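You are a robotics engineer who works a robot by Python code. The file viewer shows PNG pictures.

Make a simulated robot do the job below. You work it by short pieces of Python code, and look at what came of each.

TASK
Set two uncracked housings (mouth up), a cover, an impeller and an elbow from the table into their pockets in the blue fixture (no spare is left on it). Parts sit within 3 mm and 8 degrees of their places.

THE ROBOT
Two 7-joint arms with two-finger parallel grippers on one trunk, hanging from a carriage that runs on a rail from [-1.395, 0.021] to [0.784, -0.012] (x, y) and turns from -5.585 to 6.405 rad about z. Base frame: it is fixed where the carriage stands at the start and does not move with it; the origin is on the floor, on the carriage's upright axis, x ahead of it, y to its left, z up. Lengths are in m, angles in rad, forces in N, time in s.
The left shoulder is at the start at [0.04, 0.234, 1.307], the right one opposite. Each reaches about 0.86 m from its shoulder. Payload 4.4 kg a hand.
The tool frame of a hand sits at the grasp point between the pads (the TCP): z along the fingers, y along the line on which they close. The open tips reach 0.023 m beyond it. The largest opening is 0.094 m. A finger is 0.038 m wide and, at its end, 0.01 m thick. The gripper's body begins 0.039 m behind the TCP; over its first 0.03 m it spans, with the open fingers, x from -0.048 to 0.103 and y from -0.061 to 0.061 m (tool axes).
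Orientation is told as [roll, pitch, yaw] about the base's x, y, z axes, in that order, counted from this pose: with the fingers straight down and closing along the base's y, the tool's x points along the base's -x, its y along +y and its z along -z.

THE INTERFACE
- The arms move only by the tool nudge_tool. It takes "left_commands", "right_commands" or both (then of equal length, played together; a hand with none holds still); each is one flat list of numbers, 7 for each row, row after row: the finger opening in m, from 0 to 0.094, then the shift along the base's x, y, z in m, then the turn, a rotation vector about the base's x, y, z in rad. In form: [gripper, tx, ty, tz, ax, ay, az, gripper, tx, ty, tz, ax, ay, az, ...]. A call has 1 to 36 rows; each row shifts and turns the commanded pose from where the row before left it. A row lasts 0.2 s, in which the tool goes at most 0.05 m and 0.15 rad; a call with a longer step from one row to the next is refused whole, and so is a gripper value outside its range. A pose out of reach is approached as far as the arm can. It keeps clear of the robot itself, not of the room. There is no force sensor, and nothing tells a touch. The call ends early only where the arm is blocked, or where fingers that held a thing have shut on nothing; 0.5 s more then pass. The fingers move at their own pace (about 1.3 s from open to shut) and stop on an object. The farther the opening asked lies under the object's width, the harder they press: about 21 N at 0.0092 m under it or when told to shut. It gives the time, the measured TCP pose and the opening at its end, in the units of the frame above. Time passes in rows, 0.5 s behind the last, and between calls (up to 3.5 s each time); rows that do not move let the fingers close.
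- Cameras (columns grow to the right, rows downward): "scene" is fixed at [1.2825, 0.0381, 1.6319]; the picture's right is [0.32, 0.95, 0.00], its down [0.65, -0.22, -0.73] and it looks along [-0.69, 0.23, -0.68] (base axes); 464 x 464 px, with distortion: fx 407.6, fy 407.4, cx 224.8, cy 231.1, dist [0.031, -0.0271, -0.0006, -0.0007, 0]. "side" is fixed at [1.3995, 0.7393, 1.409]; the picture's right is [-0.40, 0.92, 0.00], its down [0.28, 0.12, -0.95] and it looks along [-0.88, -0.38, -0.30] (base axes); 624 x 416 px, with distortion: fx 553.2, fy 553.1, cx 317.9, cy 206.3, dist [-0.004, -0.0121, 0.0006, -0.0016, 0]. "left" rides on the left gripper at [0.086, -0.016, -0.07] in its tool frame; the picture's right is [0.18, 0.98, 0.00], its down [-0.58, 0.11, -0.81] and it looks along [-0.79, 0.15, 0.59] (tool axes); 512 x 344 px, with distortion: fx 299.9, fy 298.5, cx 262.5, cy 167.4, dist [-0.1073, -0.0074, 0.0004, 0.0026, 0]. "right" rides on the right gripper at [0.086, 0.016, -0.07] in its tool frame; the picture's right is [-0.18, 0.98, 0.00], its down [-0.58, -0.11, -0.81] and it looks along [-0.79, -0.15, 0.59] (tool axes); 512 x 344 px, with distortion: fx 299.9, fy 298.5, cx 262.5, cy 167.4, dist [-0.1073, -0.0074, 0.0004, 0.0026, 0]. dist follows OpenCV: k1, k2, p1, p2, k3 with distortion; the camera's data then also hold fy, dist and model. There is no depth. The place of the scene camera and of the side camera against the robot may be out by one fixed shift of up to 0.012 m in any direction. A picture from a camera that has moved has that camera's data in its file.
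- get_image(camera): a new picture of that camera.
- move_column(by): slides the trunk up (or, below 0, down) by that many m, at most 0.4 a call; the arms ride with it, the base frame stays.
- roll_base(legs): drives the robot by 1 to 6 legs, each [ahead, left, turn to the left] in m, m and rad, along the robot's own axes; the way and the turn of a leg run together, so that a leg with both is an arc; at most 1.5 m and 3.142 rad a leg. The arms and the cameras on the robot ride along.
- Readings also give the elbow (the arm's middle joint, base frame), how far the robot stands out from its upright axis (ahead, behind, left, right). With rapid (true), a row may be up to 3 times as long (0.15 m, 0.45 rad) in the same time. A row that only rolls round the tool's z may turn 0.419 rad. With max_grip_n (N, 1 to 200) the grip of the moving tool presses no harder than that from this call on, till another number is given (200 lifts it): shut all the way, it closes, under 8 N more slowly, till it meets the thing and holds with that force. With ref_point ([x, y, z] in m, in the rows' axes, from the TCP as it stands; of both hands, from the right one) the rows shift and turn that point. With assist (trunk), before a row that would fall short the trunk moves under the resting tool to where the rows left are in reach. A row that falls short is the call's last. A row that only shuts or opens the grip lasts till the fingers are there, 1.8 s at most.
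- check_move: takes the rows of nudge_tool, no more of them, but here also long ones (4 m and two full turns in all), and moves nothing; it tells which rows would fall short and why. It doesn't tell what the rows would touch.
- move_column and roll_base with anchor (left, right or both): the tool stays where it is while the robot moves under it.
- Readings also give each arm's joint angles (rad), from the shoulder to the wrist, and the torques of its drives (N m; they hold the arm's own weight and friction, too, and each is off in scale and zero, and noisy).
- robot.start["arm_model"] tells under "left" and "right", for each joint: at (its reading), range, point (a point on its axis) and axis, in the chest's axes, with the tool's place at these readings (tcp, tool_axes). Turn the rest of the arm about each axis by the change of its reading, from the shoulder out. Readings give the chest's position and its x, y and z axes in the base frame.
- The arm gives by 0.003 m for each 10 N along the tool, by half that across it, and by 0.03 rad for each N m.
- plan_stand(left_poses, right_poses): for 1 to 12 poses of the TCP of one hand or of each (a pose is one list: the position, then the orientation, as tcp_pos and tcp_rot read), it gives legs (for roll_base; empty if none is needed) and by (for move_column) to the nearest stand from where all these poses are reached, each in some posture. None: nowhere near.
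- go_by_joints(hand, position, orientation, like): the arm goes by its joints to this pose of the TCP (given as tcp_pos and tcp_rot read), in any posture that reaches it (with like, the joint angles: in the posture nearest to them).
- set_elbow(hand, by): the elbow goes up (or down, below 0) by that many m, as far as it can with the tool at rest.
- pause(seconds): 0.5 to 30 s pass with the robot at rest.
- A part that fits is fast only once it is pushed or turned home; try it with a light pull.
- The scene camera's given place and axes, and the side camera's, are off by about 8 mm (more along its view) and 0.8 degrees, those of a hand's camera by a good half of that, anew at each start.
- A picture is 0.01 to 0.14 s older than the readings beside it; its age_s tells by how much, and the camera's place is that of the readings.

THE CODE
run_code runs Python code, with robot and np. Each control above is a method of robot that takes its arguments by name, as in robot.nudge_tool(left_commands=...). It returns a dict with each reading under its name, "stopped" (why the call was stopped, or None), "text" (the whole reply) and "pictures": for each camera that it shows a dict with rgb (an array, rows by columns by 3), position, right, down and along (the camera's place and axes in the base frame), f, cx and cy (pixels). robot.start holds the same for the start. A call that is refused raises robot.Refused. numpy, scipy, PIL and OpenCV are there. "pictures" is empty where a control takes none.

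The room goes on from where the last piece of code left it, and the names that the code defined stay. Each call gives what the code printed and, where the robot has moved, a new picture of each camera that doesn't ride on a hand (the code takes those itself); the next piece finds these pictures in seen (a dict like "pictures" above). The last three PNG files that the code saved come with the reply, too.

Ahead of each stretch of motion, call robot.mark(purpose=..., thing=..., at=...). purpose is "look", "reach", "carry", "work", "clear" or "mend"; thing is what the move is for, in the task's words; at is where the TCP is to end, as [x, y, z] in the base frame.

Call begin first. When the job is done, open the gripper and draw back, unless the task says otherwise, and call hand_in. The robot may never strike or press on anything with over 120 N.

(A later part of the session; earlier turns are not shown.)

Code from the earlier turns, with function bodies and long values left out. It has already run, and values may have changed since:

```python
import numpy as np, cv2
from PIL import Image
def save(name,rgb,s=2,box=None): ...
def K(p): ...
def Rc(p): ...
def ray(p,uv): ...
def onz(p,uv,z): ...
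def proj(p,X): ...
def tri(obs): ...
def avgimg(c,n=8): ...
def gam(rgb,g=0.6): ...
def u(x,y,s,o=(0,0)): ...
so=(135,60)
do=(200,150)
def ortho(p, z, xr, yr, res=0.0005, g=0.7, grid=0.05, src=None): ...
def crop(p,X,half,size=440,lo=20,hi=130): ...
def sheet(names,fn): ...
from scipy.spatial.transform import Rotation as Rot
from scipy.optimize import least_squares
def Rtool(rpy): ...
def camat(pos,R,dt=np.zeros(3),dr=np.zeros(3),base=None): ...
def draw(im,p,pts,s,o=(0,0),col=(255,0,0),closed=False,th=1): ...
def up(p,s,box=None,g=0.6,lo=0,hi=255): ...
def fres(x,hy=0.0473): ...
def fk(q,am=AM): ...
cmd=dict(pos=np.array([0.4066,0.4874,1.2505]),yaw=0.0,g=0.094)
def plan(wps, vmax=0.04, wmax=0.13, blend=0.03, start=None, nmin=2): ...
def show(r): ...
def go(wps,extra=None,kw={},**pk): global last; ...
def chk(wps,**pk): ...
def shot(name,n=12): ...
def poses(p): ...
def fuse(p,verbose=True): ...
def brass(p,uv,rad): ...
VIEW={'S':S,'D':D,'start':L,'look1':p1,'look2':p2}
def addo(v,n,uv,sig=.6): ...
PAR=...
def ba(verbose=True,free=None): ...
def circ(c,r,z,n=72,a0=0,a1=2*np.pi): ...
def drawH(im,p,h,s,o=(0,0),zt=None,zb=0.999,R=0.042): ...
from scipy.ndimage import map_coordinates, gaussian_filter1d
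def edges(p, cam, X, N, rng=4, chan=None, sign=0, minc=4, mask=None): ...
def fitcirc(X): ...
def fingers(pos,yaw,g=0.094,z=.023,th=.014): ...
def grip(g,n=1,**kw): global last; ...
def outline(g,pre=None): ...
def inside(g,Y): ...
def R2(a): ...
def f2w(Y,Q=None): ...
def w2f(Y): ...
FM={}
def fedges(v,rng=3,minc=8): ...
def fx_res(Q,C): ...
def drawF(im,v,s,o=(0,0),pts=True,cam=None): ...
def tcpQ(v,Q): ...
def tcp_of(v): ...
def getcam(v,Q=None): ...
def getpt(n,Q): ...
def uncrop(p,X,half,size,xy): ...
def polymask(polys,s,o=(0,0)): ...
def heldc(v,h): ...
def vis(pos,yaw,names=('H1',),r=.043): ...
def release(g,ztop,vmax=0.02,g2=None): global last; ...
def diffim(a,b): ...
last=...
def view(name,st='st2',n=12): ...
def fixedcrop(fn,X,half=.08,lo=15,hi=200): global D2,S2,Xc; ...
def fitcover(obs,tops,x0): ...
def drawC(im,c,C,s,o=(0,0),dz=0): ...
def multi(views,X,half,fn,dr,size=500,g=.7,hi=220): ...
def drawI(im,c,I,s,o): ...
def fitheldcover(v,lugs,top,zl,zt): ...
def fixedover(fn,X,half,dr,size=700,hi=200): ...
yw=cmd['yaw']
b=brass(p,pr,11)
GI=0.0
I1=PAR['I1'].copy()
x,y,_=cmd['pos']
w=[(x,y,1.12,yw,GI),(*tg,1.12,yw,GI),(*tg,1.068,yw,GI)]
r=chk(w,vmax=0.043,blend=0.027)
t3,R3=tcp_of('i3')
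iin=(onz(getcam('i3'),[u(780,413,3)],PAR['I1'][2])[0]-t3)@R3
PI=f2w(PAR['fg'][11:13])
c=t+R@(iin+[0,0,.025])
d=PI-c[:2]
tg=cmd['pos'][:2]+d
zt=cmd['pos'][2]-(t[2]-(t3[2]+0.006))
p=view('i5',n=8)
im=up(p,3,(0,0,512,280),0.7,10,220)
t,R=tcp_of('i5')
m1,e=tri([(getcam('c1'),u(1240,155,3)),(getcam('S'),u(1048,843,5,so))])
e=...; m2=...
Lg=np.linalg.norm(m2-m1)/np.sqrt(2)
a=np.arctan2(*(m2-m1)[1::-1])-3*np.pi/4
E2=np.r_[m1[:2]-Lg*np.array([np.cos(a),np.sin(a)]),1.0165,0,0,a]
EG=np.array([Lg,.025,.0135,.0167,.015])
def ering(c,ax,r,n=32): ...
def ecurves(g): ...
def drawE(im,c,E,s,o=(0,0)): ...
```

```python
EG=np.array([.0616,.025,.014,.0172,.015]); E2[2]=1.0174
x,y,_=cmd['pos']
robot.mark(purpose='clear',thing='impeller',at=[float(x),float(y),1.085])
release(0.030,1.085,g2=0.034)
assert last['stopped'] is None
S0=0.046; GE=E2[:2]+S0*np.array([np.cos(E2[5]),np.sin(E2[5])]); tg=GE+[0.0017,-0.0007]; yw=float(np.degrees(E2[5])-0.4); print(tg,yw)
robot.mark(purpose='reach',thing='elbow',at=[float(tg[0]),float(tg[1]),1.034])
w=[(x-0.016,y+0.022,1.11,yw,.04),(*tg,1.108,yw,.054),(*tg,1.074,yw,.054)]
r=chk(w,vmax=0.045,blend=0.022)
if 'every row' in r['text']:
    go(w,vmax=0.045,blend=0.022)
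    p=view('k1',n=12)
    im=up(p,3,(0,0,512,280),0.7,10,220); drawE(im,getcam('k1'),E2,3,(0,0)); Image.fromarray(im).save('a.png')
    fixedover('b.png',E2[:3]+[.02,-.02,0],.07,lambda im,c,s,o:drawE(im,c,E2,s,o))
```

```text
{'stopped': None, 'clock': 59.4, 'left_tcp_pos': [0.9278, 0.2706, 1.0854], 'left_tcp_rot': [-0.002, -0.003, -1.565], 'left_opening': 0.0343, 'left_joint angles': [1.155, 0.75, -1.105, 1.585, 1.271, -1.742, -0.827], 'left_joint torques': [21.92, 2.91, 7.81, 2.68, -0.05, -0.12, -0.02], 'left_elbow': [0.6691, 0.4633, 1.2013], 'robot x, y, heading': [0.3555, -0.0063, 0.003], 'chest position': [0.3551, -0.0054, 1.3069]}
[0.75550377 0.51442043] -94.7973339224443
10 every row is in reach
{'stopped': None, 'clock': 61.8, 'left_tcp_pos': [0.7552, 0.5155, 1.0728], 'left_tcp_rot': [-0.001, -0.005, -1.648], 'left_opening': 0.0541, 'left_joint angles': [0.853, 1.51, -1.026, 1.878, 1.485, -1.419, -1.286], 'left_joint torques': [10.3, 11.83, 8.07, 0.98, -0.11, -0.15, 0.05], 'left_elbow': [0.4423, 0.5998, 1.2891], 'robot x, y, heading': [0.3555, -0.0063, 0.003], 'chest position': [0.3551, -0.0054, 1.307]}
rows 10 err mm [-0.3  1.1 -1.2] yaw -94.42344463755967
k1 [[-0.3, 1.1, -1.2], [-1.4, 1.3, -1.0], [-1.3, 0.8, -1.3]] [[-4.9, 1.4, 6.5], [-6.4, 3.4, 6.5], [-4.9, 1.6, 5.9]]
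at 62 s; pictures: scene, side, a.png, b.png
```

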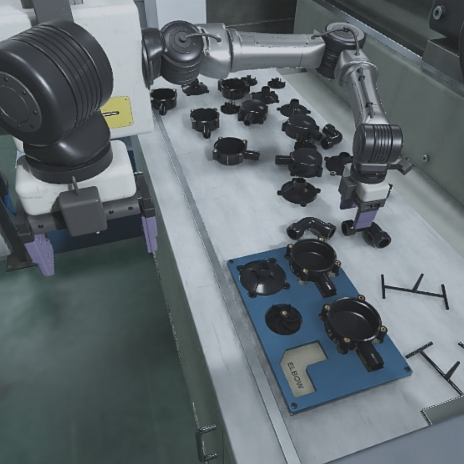

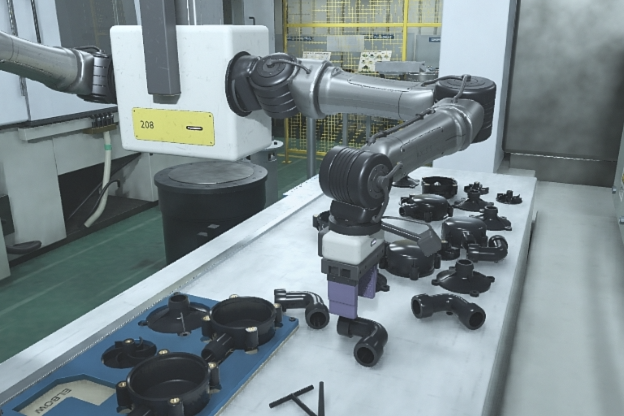

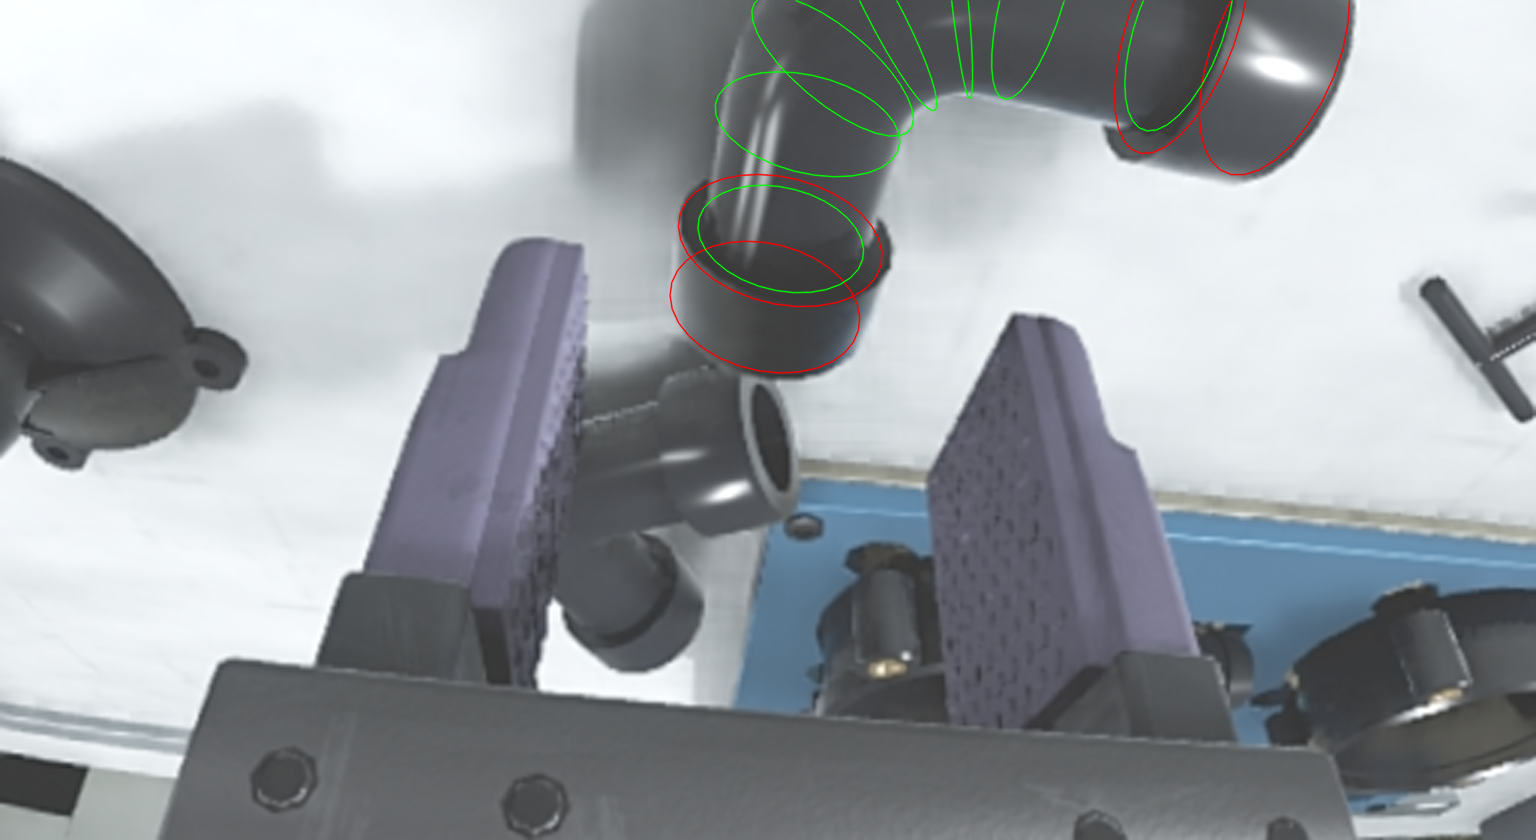

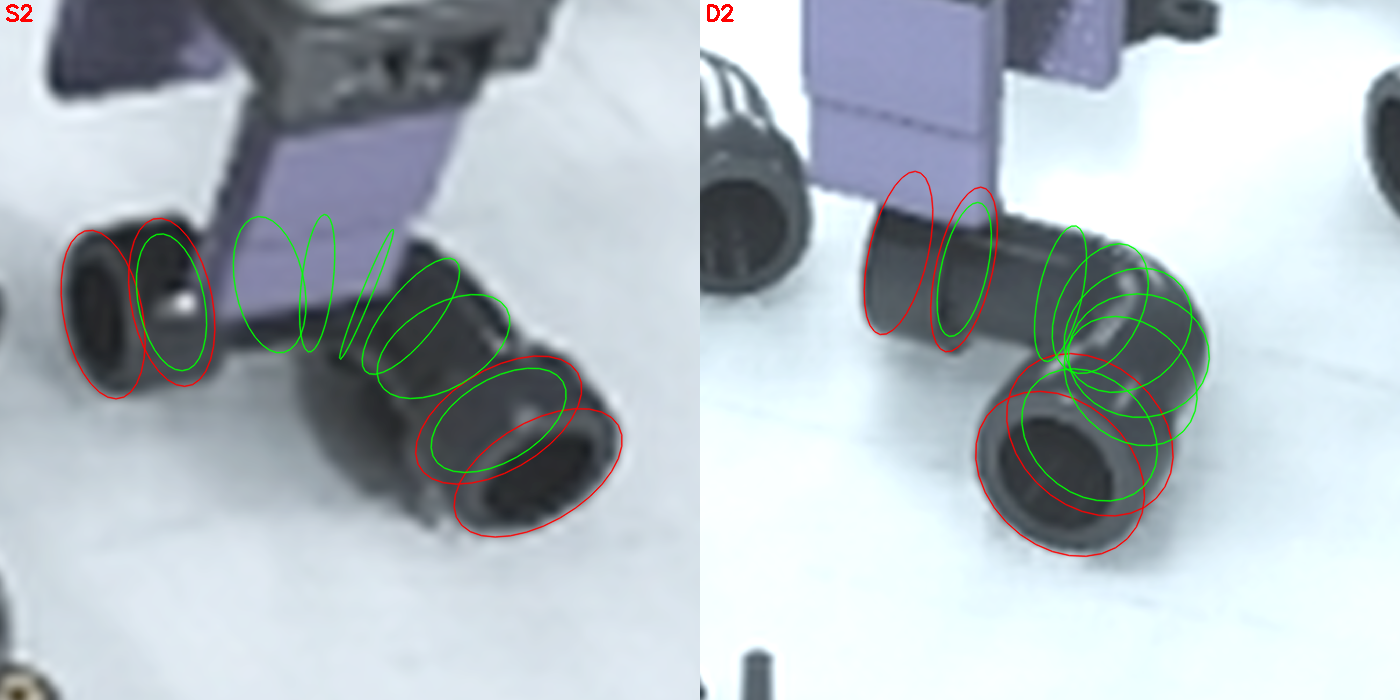

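```python
def epts(g):
    Lg,rb,rt,rc,lc=g; ex,ey=np.eye(3)[:2]; n=97; A=[ering(ex*s,ex,rc,n) for s in np.linspace(Lg,Lg-lc,5)]
    B=[ering(ex*s,ex,rt,n) for s in np.linspace(Lg-lc,rb,6)[:-1]]+[ering([rb-rb*np.sin(th),rb-rb*np.cos(th),0],np.array([-np.cos(th),np.sin(th),0]),rt,n) for th in np.linspace(0,np.pi/2,13)]+[ering(ey*s,ey,rt,n) for s in np.linspace(rb,Lg-lc,6)[1:]]
    Cc=[ering(ey*s,ey,rc,n) for s in np.linspace(Lg-lc,Lg,5)]
    return np.array(A+B+Cc)
def ew(E,g): return E[:3]+epts(g).reshape(-1,3)@Rot.from_euler('xyz',E[3:]).as_matrix().T
def esil(c,E,g,rng=3,mask=None,minc=12):
    uv=proj(c,ew(E,g)); h,w=c['rgb'].shape[:2]; s=6; m=np.zeros((h*s,w*s),np.uint8); U=((uv+.5)*s-.5); Rg=U.reshape(-1,97,2)
    for i in range(len(Rg)-1): cv2.fillConvexPoly(m,cv2.convexHull(np.round(np.vstack(Rg[i:i+2])).astype(np.int32)),1)
    dt=cv2.distanceTransform(m,cv2.DIST_L2,5); bl=cv2.GaussianBlur(m.astype(np.float32),(0,0),6); gy,gx=np.gradient(bl)
    ok=(uv[:,0]>4)&(uv[:,1]>4)&(uv[:,0]<w-5)&(uv[:,1]<h-5); i=np.where(ok)[0]; Ui=np.round(U[i]).astype(int); k=dt[Ui[:,1],Ui[:,0]]<=1.01; i=i[k];Ui=Ui[k]
    _,j=np.unique(Ui//(2*s),axis=0,return_index=True); i=i[j];Ui=Ui[j]
    n=-np.c_[gx[Ui[:,1],Ui[:,0]],gy[Ui[:,1],Ui[:,0]]]; n/=np.linalg.norm(n,axis=1,keepdims=True)+1e-9
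    ds=np.arange(-rng,rng+.01,.1); q=uv[i][:,None]+ds[None,:,None]*n[:,None]; pr=map_coordinates(c['rgbf'].mean(2),[q[...,1],q[...,0]],order=3,mode='nearest')
    gr=gaussian_filter1d(pr,4,axis=1,order=1,mode='nearest')*10; a=gr.argmax(1); e=uv[i]+ds[a][:,None]*n; k=(gr.max(1)>minc)&(a>3)&(a<len(ds)-4)
    col=c['rgbf']; pur=cv2.dilate(((col[...,2]-col[...,1]>14)&(col[...,0]-col[...,1]>1)).astype(np.uint8),np.ones((7,7),np.uint8))
    ei=np.clip(np.round(e).astype(int),0,[w-1,h-1]); k&=pur[ei[:,1],ei[:,0]]==0
    if mask is not None: k&=mask[ei[:,1],ei[:,0]]==0
    return i[k],e[k],n[k]
def efit(cams,E,g,shape=False,rngs=(3,2)):
    for rng in rngs:
        ob=[esil(c,E,g,rng) for c in cams]
        def f(x):
            W=ew(x[:6],x[6:] if shape else g); return np.concatenate([((proj(c,W[i])-e)*n).sum(1) for c,(i,e,n) in zip(cams,ob)])
        s=least_squares(f,np.r_[E,g] if shape else E,x_scale=.001,loss='cauchy',f_scale=.6); E=s.x[:6]; g=s.x[6:] if shape else g
    print([len(o[0]) for o in ob],round(s.fun.std(),2),np.round(E[:3],4),np.round(np.degrees(E[3:]),1),np.round(g,4)); return E,g
addo('k1','scB',u(804,527,3),.8); ba(False)
E2,EG=efit([getcam(v) for v in('k1','c1','S','D')],E2,EG,True)
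Ek,_=efit([getcam('k1')],E2,EG)
t,R=tcp_of('k1'); GE=E2[:2]+S0*np.array([np.cos(E2[5]),np.sin(E2[5])]); print(t,(GE-t[:2])*1000)
assert np.linalg.norm(GE-t[:2])<.003
tg=cmd['pos'][:2]+(GE-t[:2]); yw=float(np.degrees(E2[5])-0.35)
go([(*tg,1.0348,yw,.046)],vmax=0.013)
p=view('k2',n=8); Ek,_=efit([getcam('k2')],E2,EG)
GL=0.021
if np.linalg.norm(Ek[:2]-E2[:2])<.003:
    grip(GL); p=view('k3',n=10); Ek,_=efit([getcam('k3')],E2,EG,rngs=(6,3,2))
im=up(p,3,(0,0,512,280),0.7,10,220); drawE(im,getcam(p['name']),Ek,3,(0,0)); Image.fromarray(im).save('a.png')
fixedover('b.png',E2[:3]+[.02,-.02,0],.07,lambda im,c,s,o:drawE(im,c,Ek,s,o))
```

```text
[133, 136, 74, 92] 0.41 [0.7576 0.5603 1.019 ] [ -0.6   1.2 -94.1] [0.0615 0.0202 0.0128 0.0173 0.018 ]
[129] 0.44 [0.7578 0.5603 1.0188] [ -0.7   1.  -94.3] [0.0615 0.0202 0.0128 0.0173 0.018 ]
[0.75366764 0.51551042 1.07310634] [ 0.61011172 -1.07488007]
{'stopped': None, 'clock': 63.1, 'left_tcp_pos': [0.7537, 0.5146, 1.0345], 'left_tcp_rot': [-0.002, -0.008, -1.647], 'left_opening': 0.0464, 'left_joint angles': [0.799, 1.482, -1.063, 1.85, 1.442, -1.339, -1.281], 'left_joint torques': [10.21, 12.7, 7.86, 1.07, -0.07, -0.06, 0.02], 'left_elbow': [0.4484, 0.6015, 1.2765], 'robot x, y, heading': [0.3555, -0.0063, 0.003], 'chest position': [0.3551, -0.0054, 1.3069]}
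rows 5 err mm [-2.4  1.3 -0.3] yaw -94.36614885804659
k2 [[-2.4, 1.3, -0.3], [-2.2, 2.7, 0.2], [-1.9, 1.1, -0.6]] [[-7.8, 2.6, 1.3], [-5.8, 1.3, 3.4], [-4.8, 3.7, 1.7]]
[160] 0.63 [0.7569 0.5608 1.0193] [ -1.1   1.3 -93.9] [0.0615 0.0202 0.0128 0.0173 0.018 ]
{'stopped': None, 'clock': 64.1, 'left_tcp_pos': [0.7537, 0.5146, 1.0345], 'left_tcp_rot': [-0.002, -0.007, -1.642], 'left_opening': 0.0349, 'left_joint angles': [0.798, 1.482, -1.061, 1.85, 1.442, -1.339, -1.276], 'left_joint torques': [10.45, 13.07, 7.94, 1.24, -0.05, -0.12, -0.03], 'left_elbow': [0.4484, 0.6015, 1.2765], 'robot x, y, heading': [0.3555, -0.0063, 0.003], 'chest position': [0.3551, -0.0054, 1.3069]}
k3 [[-2.4, 1.3, -0.3], [-1.5, 0.9, -1.0], [-1.6, 1.1, -0.3]] [[-6.8, 2.5, 6.3], [-7.4, 3.3, 7.0], [-4.9, 2.7, 6.8]]
[123] 0.6 [0.7573 0.5602 1.0188] [ -1.1   1.3 -94.2] [0.0615 0.0202 0.0128 0.0173 0.018 ]
at 64 s; pictures: scene, side, a.png, b.png
```

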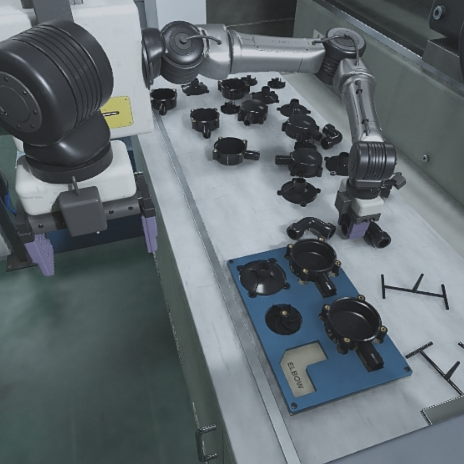

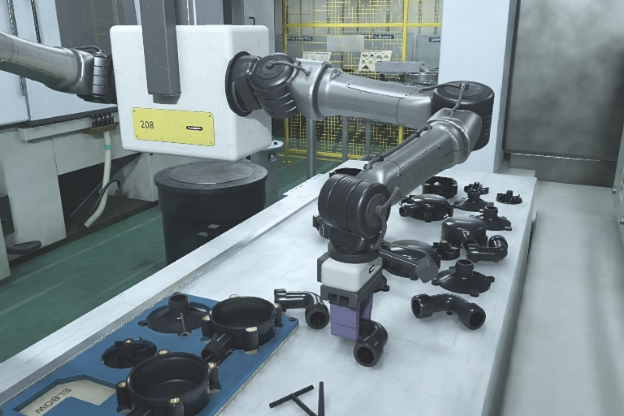

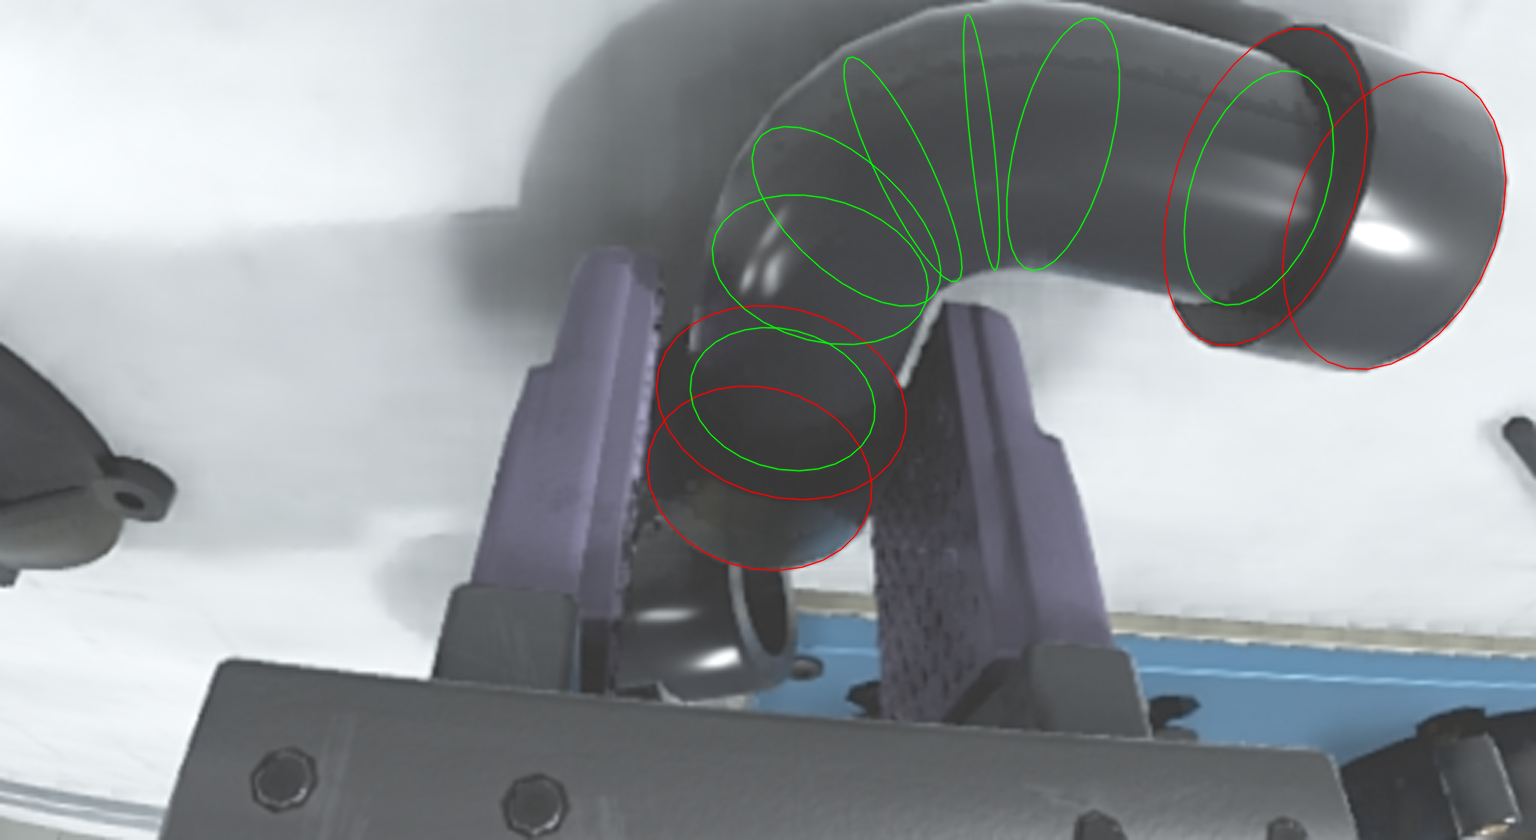

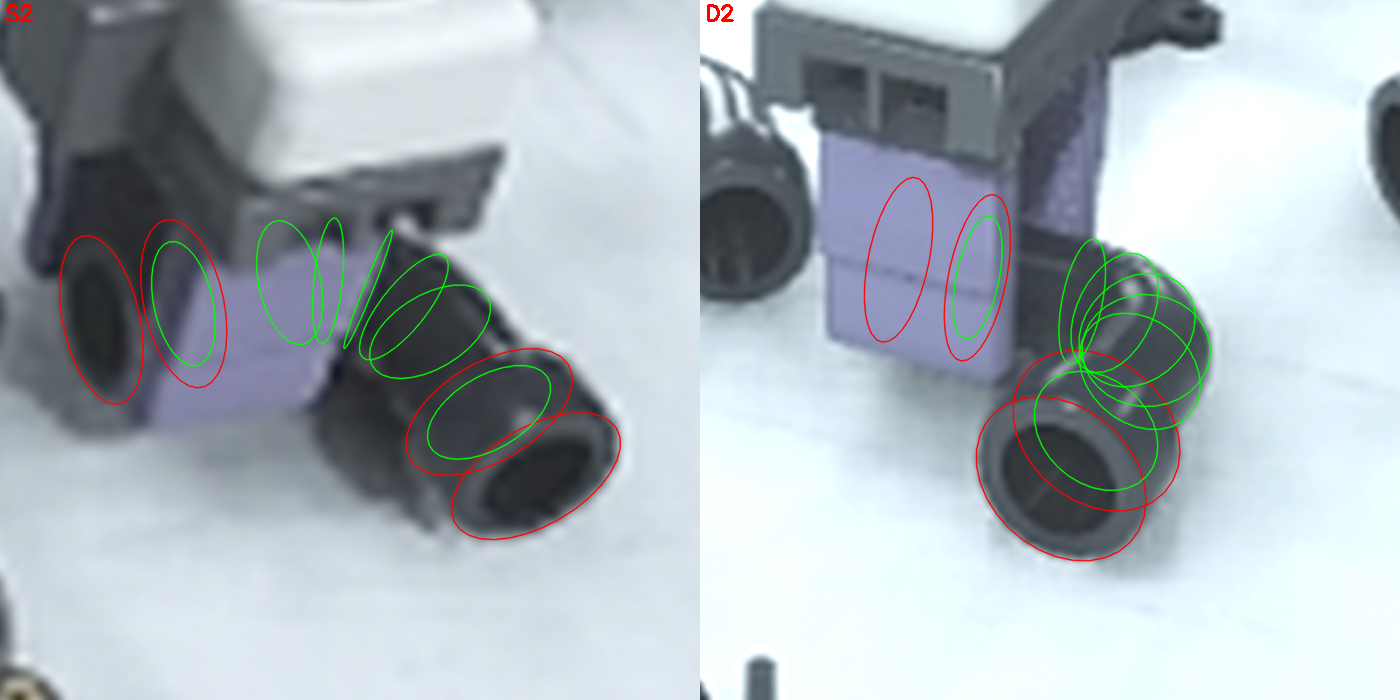

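```python
t3,R3=tcp_of('k3'); ein=(Ek[:3]-t3)@R3; eR=R3.T@Rot.from_euler('xyz',Ek[3:]).as_matrix(); print(ein*1000,t3)
FY=float(np.degrees(PAR['fx'][2])); PE=f2w(PAR['fg'][14:16]); dyaw=FY-np.degrees(Ek[5]); yw=cmd['yaw']+dyaw+0.3
tg=PE-Rot.from_euler('z',dyaw,degrees=True).apply(R3@ein)[:2]-np.array([-0.0016,0.0005]); print(PE,tg,yw)
robot.mark(purpose='carry',thing='elbow',at=[float(tg[0]),float(tg[1]),1.040])
x,y,_=cmd['pos']
w=[(x,y,1.118,cmd['yaw'],GL),(*tg,1.118,yw,GL),(*tg,1.068,yw,GL)]
r=chk(w,vmax=0.04,blend=0.027,wmax=0.14)
if 'every row' in r['text']:
    go(w,vmax=0.04,blend=0.027,wmax=0.14)
    p=view('k4',n=12); t,R=tcp_of('k4'); Eh=np.r_[t+R@ein,Rot.from_matrix(R@eR).as_euler('xyz')]
    im=up(p,3,(0,0,512,280),0.7,10,220); drawF(im,'k4',3); drawE(im,getcam('k4'),Eh,3); Image.fromarray(im).save('a.png')
    fixedover('b.png',Eh[:3]+[.02,.02,-.015],.07,lambda im,c,s,o:(drawE(im,c,Eh,s,o),drawF(im,None,s,o,cam=c)))
```

```text
[46.1153129   0.34347382 15.33066488] [0.75364575 0.51436089 1.03439218]
[1.00424339 0.24707036] [1.05185929 0.24553049] -0.9051329831996042
17 every row is in reach
{'stopped': None, 'clock': 68.0, 'left_tcp_pos': [1.0497, 0.2456, 1.0675], 'left_tcp_rot': [-0.003, -0.005, -0.01], 'left_opening': 0.0349, 'left_joint angles': [1.251, 0.391, -1.049, 0.895, 1.093, -1.672, 0.389], 'left_joint torques': [27.18, 1.57, 5.79, 4.42, 0.01, -0.16, -0.02], 'left_elbow': [0.7363, 0.3454, 1.2116], 'robot x, y, heading': [0.3555, -0.0063, 0.003], 'chest position': [0.3551, -0.0054, 1.3066]}
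rows 17 err mm [-2.2  0.1 -0.5] yaw -0.5729577951308232
k4 [[-2.2, 0.1, -0.5], [-2.3, 0.5, -0.2], [-2.2, -0.3, -0.4]] [[-3.1, -5.0, 5.8], [-2.0, -6.7, 4.8], [-2.7, -4.7, 5.0]]
at 68 s; pictures: scene, side, a.png, b.png
```

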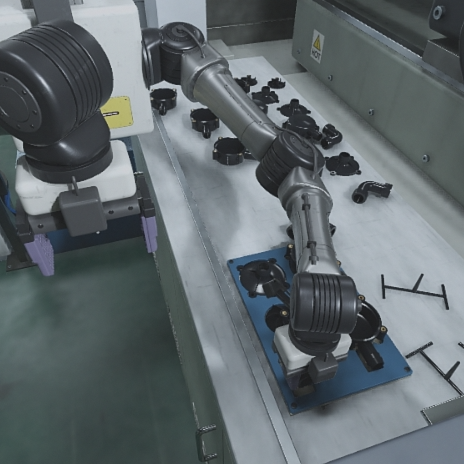

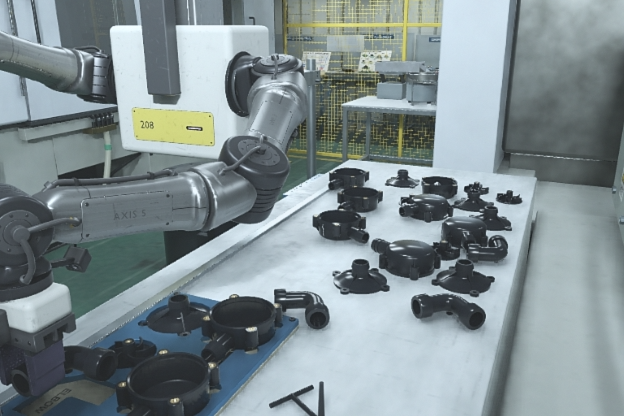

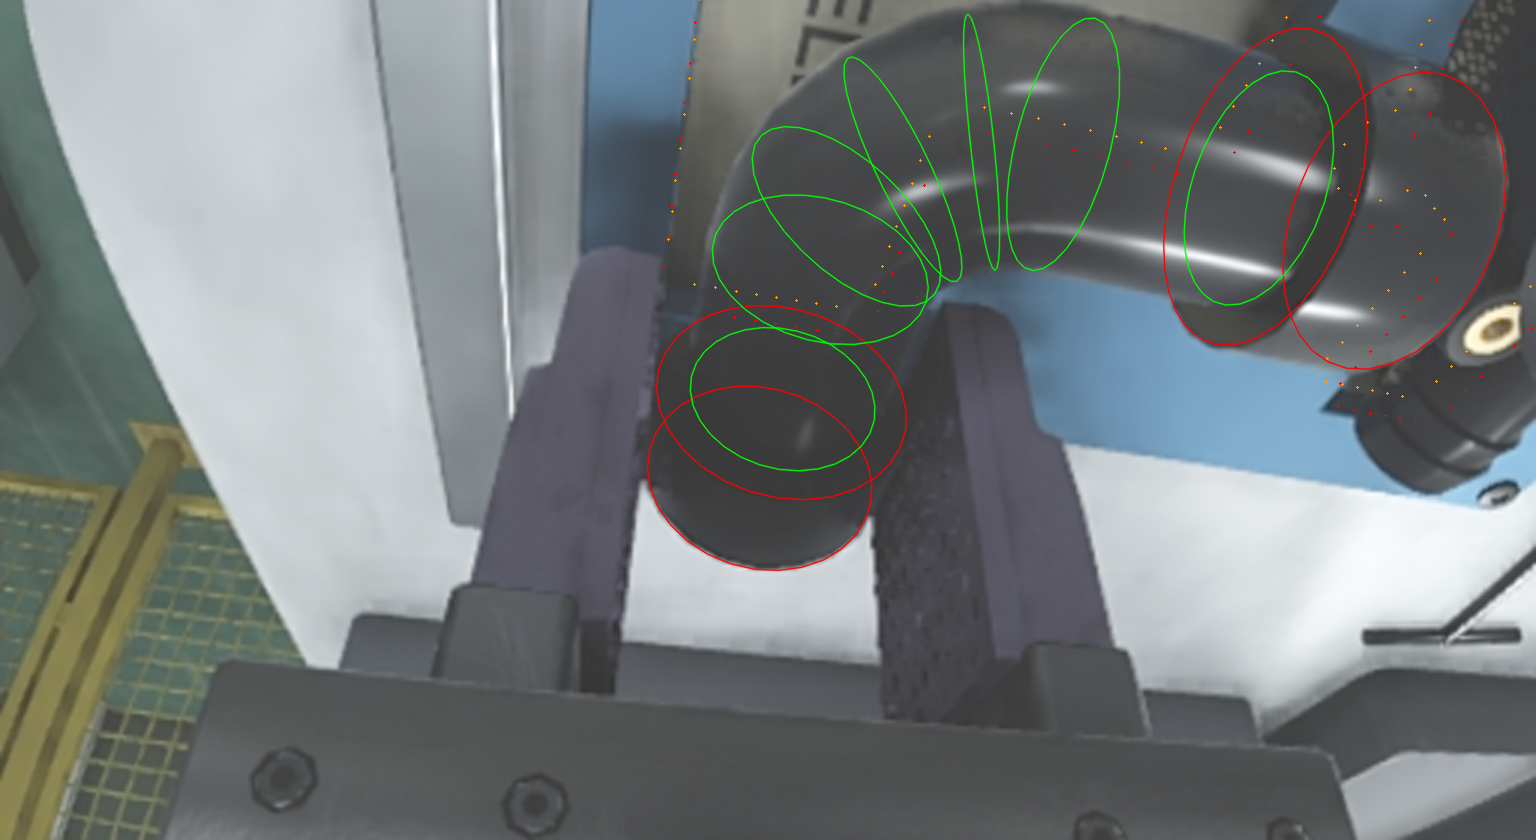

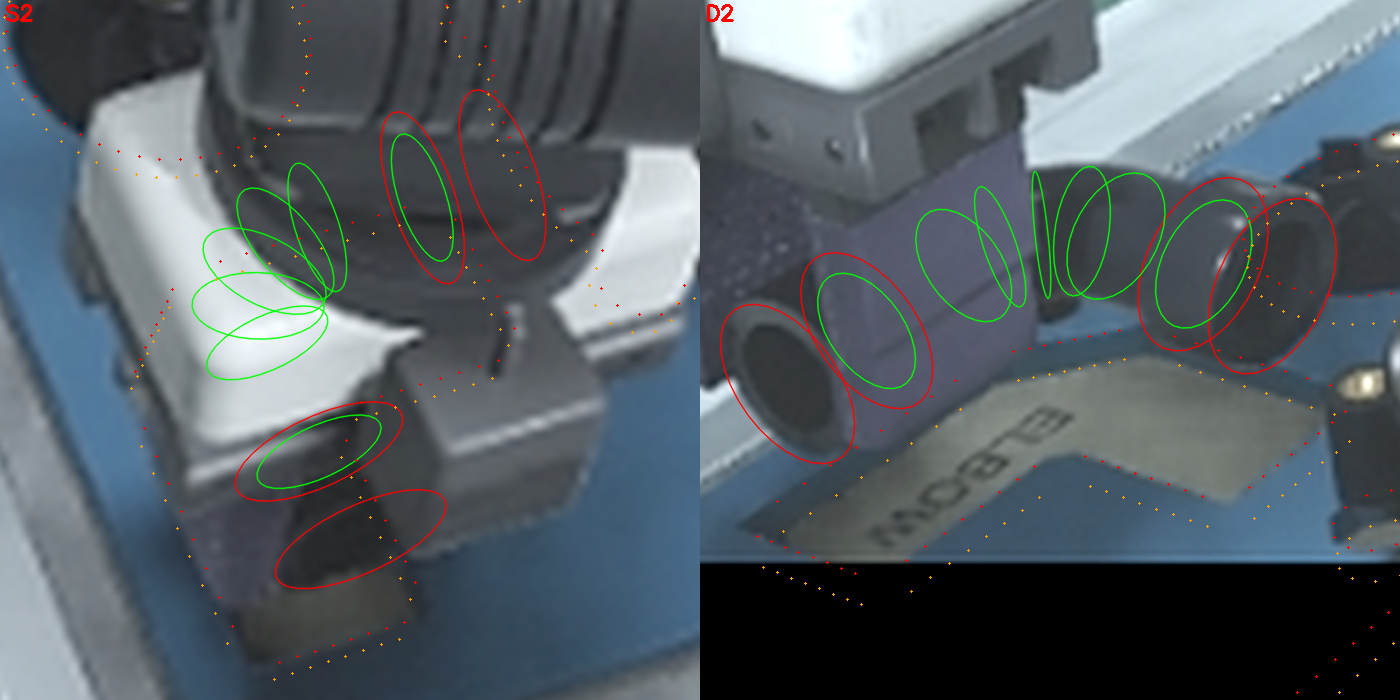

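```python
scC=onz(getcam('S'),[u(1221,1106,3)],PAR['scA'][2])[0]; print(scC,onz(getcam('k4'),[u(1497,494,3)],PAR['scA'][2])[0])
t,R=tcp_of('k4'); RE=R@eR; c=t+R@ein+RE@np.array([.026,.026,0]); want=f2w(PAR['fg'][14:16]+.026); d=want-c[:2]
print(d*1000,np.degrees(Rot.from_matrix(RE).as_euler('xyz')),FY,t)
assert np.linalg.norm(d)<.003
tg=cmd['pos'][:2]+d*.9; zt=cmd['pos'][2]-(t[2]-(t3[2]+0.0063)); print(zt)
go([(*tg,1.060,yw,GL),(*tg,zt,yw,GL)],blend=0.003,vmax=0.008)
p=view('k5',n=10); t,R=tcp_of('k5'); Eh=np.r_[t+R@ein,Rot.from_matrix(R@eR).as_euler('xyz')]; print(Eh[:3],PE)
im=up(p,3,(0,0,512,280),0.7,10,200); drawF(im,'k5',3); drawE(im,getcam('k5'),Eh,3); Image.fromarray(im).save('a.png')
fixedover('b.png',Eh[:3]+[.02,.02,0],.07,lambda im,c,s,o:(drawE(im,c,Eh,s,o)),hi=150)
```

```text
[1.0814453  0.42343996 1.01605585] [1.08313086 0.42367189 1.01605585]
[1.31200657 0.30362781] [-1.07145425  1.32176935 -0.72710322] -0.9593253505133792 [1.04908913 0.24581217 1.06773215]
1.0409600349518637
{'stopped': None, 'clock': 69.6, 'left_tcp_pos': [1.0509, 0.2462, 1.0407], 'left_tcp_rot': [-0.003, -0.005, -0.01], 'left_opening': 0.0349, 'left_joint angles': [1.23, 0.377, -1.084, 0.848, 1.101, -1.611, 0.37], 'left_joint torques': [26.81, 2.01, 5.35, 4.26, -0.08, -0.09, 0.04], 'left_elbow': [0.7376, 0.3397, 1.2022], 'robot x, y, heading': [0.3555, -0.0063, 0.003], 'chest position': [0.3563, -0.0053, 1.3088]}
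rows 6 err mm [-2.1  0.4 -0.3] yaw -0.5729577951308232
k5 [[-2.1, 0.4, -0.3], [-1.6, 0.7, -0.1], [-0.9, -0.6, -0.2]] [[-3.1, -5.0, 5.8], [0.3, -5.6, 5.8], [-1.8, -3.0, 3.4]]
[1.00459731 0.2470643  1.02532771] [1.00424339 0.24707036]
at 70 s; pictures: scene, side, a.png, b.png
```

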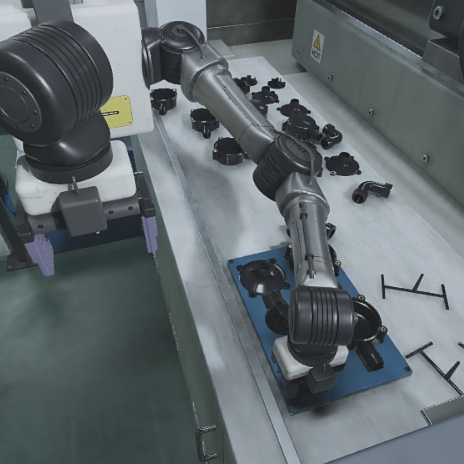

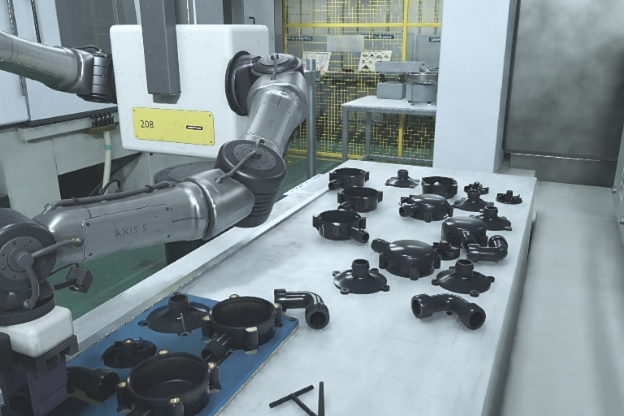

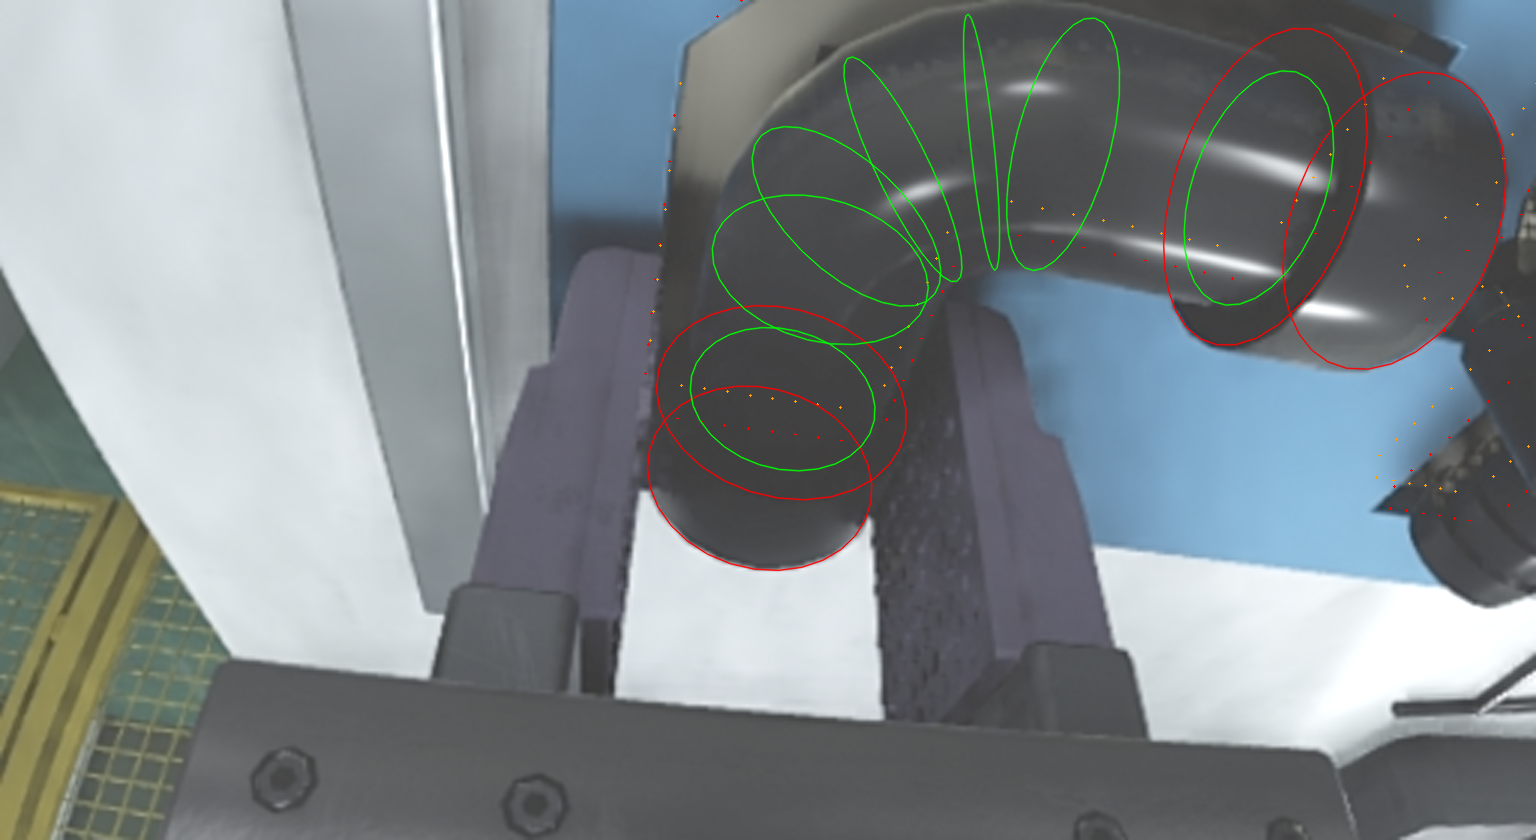

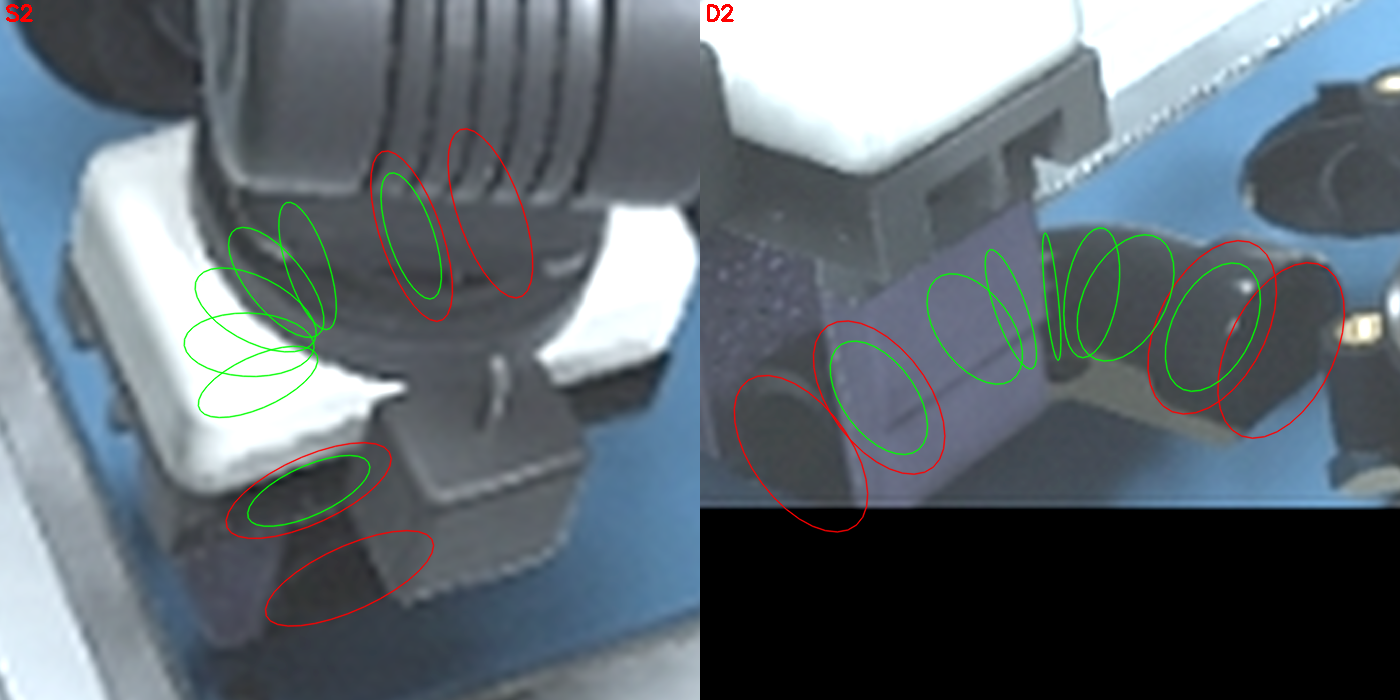

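```python
x,y,_=cmd['pos']; yw=cmd['yaw']
robot.mark(purpose='clear',thing='elbow',at=[0.78,0.31,1.19])
cmd['g']=0.052
w=[(x,y,1.125,yw,0.062),(0.78,0.31,1.19,yw,0.094)]
rows=np.vstack([[0.052,0,0,0,0,0,0],plan(w,vmax=0.04,blend=0.03)])
r=robot.check_move(left_commands=[float(v) for v in rows.ravel()]); print(r['text'])
if 'every row' in r['text']:
    last=robot.nudge_tool(left_commands=[float(v) for v in rows.ravel()]); show(last); cmd['pos']=np.array(w[-1][:3]); cmd['g']=.094
    p=view('fin',n=12)
    Image.fromarray(up(p,3,(0,0,512,280),0.7,10,230)).save('a.png')
    Sf=avgimg('scene',4); Df=avgimg('side',4); VIEW['S3']=Sf; VIEW['D3']=Df; cS,cD=getcam('S3'),getcam('D3'); del VIEW['S3'],VIEW['D3']
    fy=PAR['fx'][2]; PA=PAR['fx'][:2]; PB=f2w([PAR['fg'][0],0]); PC=f2w(PAR['fg'][6:8]); PI=f2w(PAR['fg'][11:13])
    for c,bx,s,fn in((cS,(222,225,420,420),6,'b.png'),(cD,(0,280,310,416),5,'c.png')):
        im=up(c,s,bx,0.7,15,200); o=bx[:2]
        for q in(PA,PB):
            for k in range(4): a=fy+np.pi/4+k*np.pi/2; draw(im,c,circ(q+.049*np.array([np.cos(a),np.sin(a)]),.006,1.0462,24),s,o)
        draw(im,c,circ(PC,.0135,1.0435),s,o); draw(im,c,circ(PI,.007,1.0328),s,o)
        Re=Rot.from_euler('z',fy).as_matrix()
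        for i in(0,3): draw(im,c,np.r_[PE,1.0245]+ecurves(EG)[i]@Re.T,s,o)
        Image.fromarray(im).save(fn)
```

```text
every row is in reach
{'stopped': None, 'clock': 72.9, 'left_tcp_pos': [0.7771, 0.3126, 1.188], 'left_tcp_rot': [-0.002, -0.001, -0.012], 'left_opening': 0.0935, 'left_joint angles': [1.307, 1.138, -1.122, 2.138, 1.59, -1.803, 0.965], 'left_joint torques': [14.59, 3.31, 7.57, 0.34, 0.07, -0.06, -0.06], 'left_elbow': [0.575, 0.557, 1.2733], 'robot x, y, heading': [0.3555, -0.0063, 0.003], 'chest position': [0.3563, -0.0052, 1.3087]}
fin [[-2.9, 2.6, -2.0], [-1.8, 3.2, -1.4], [-0.8, 2.0, -1.7]] [[-2.0, -1.0, 3.8], [-3.0, -3.4, 3.9], [-2.0, -0.9, 3.2]]
at 73 s; pictures: scene, side, a.png, b.png, c.png
```

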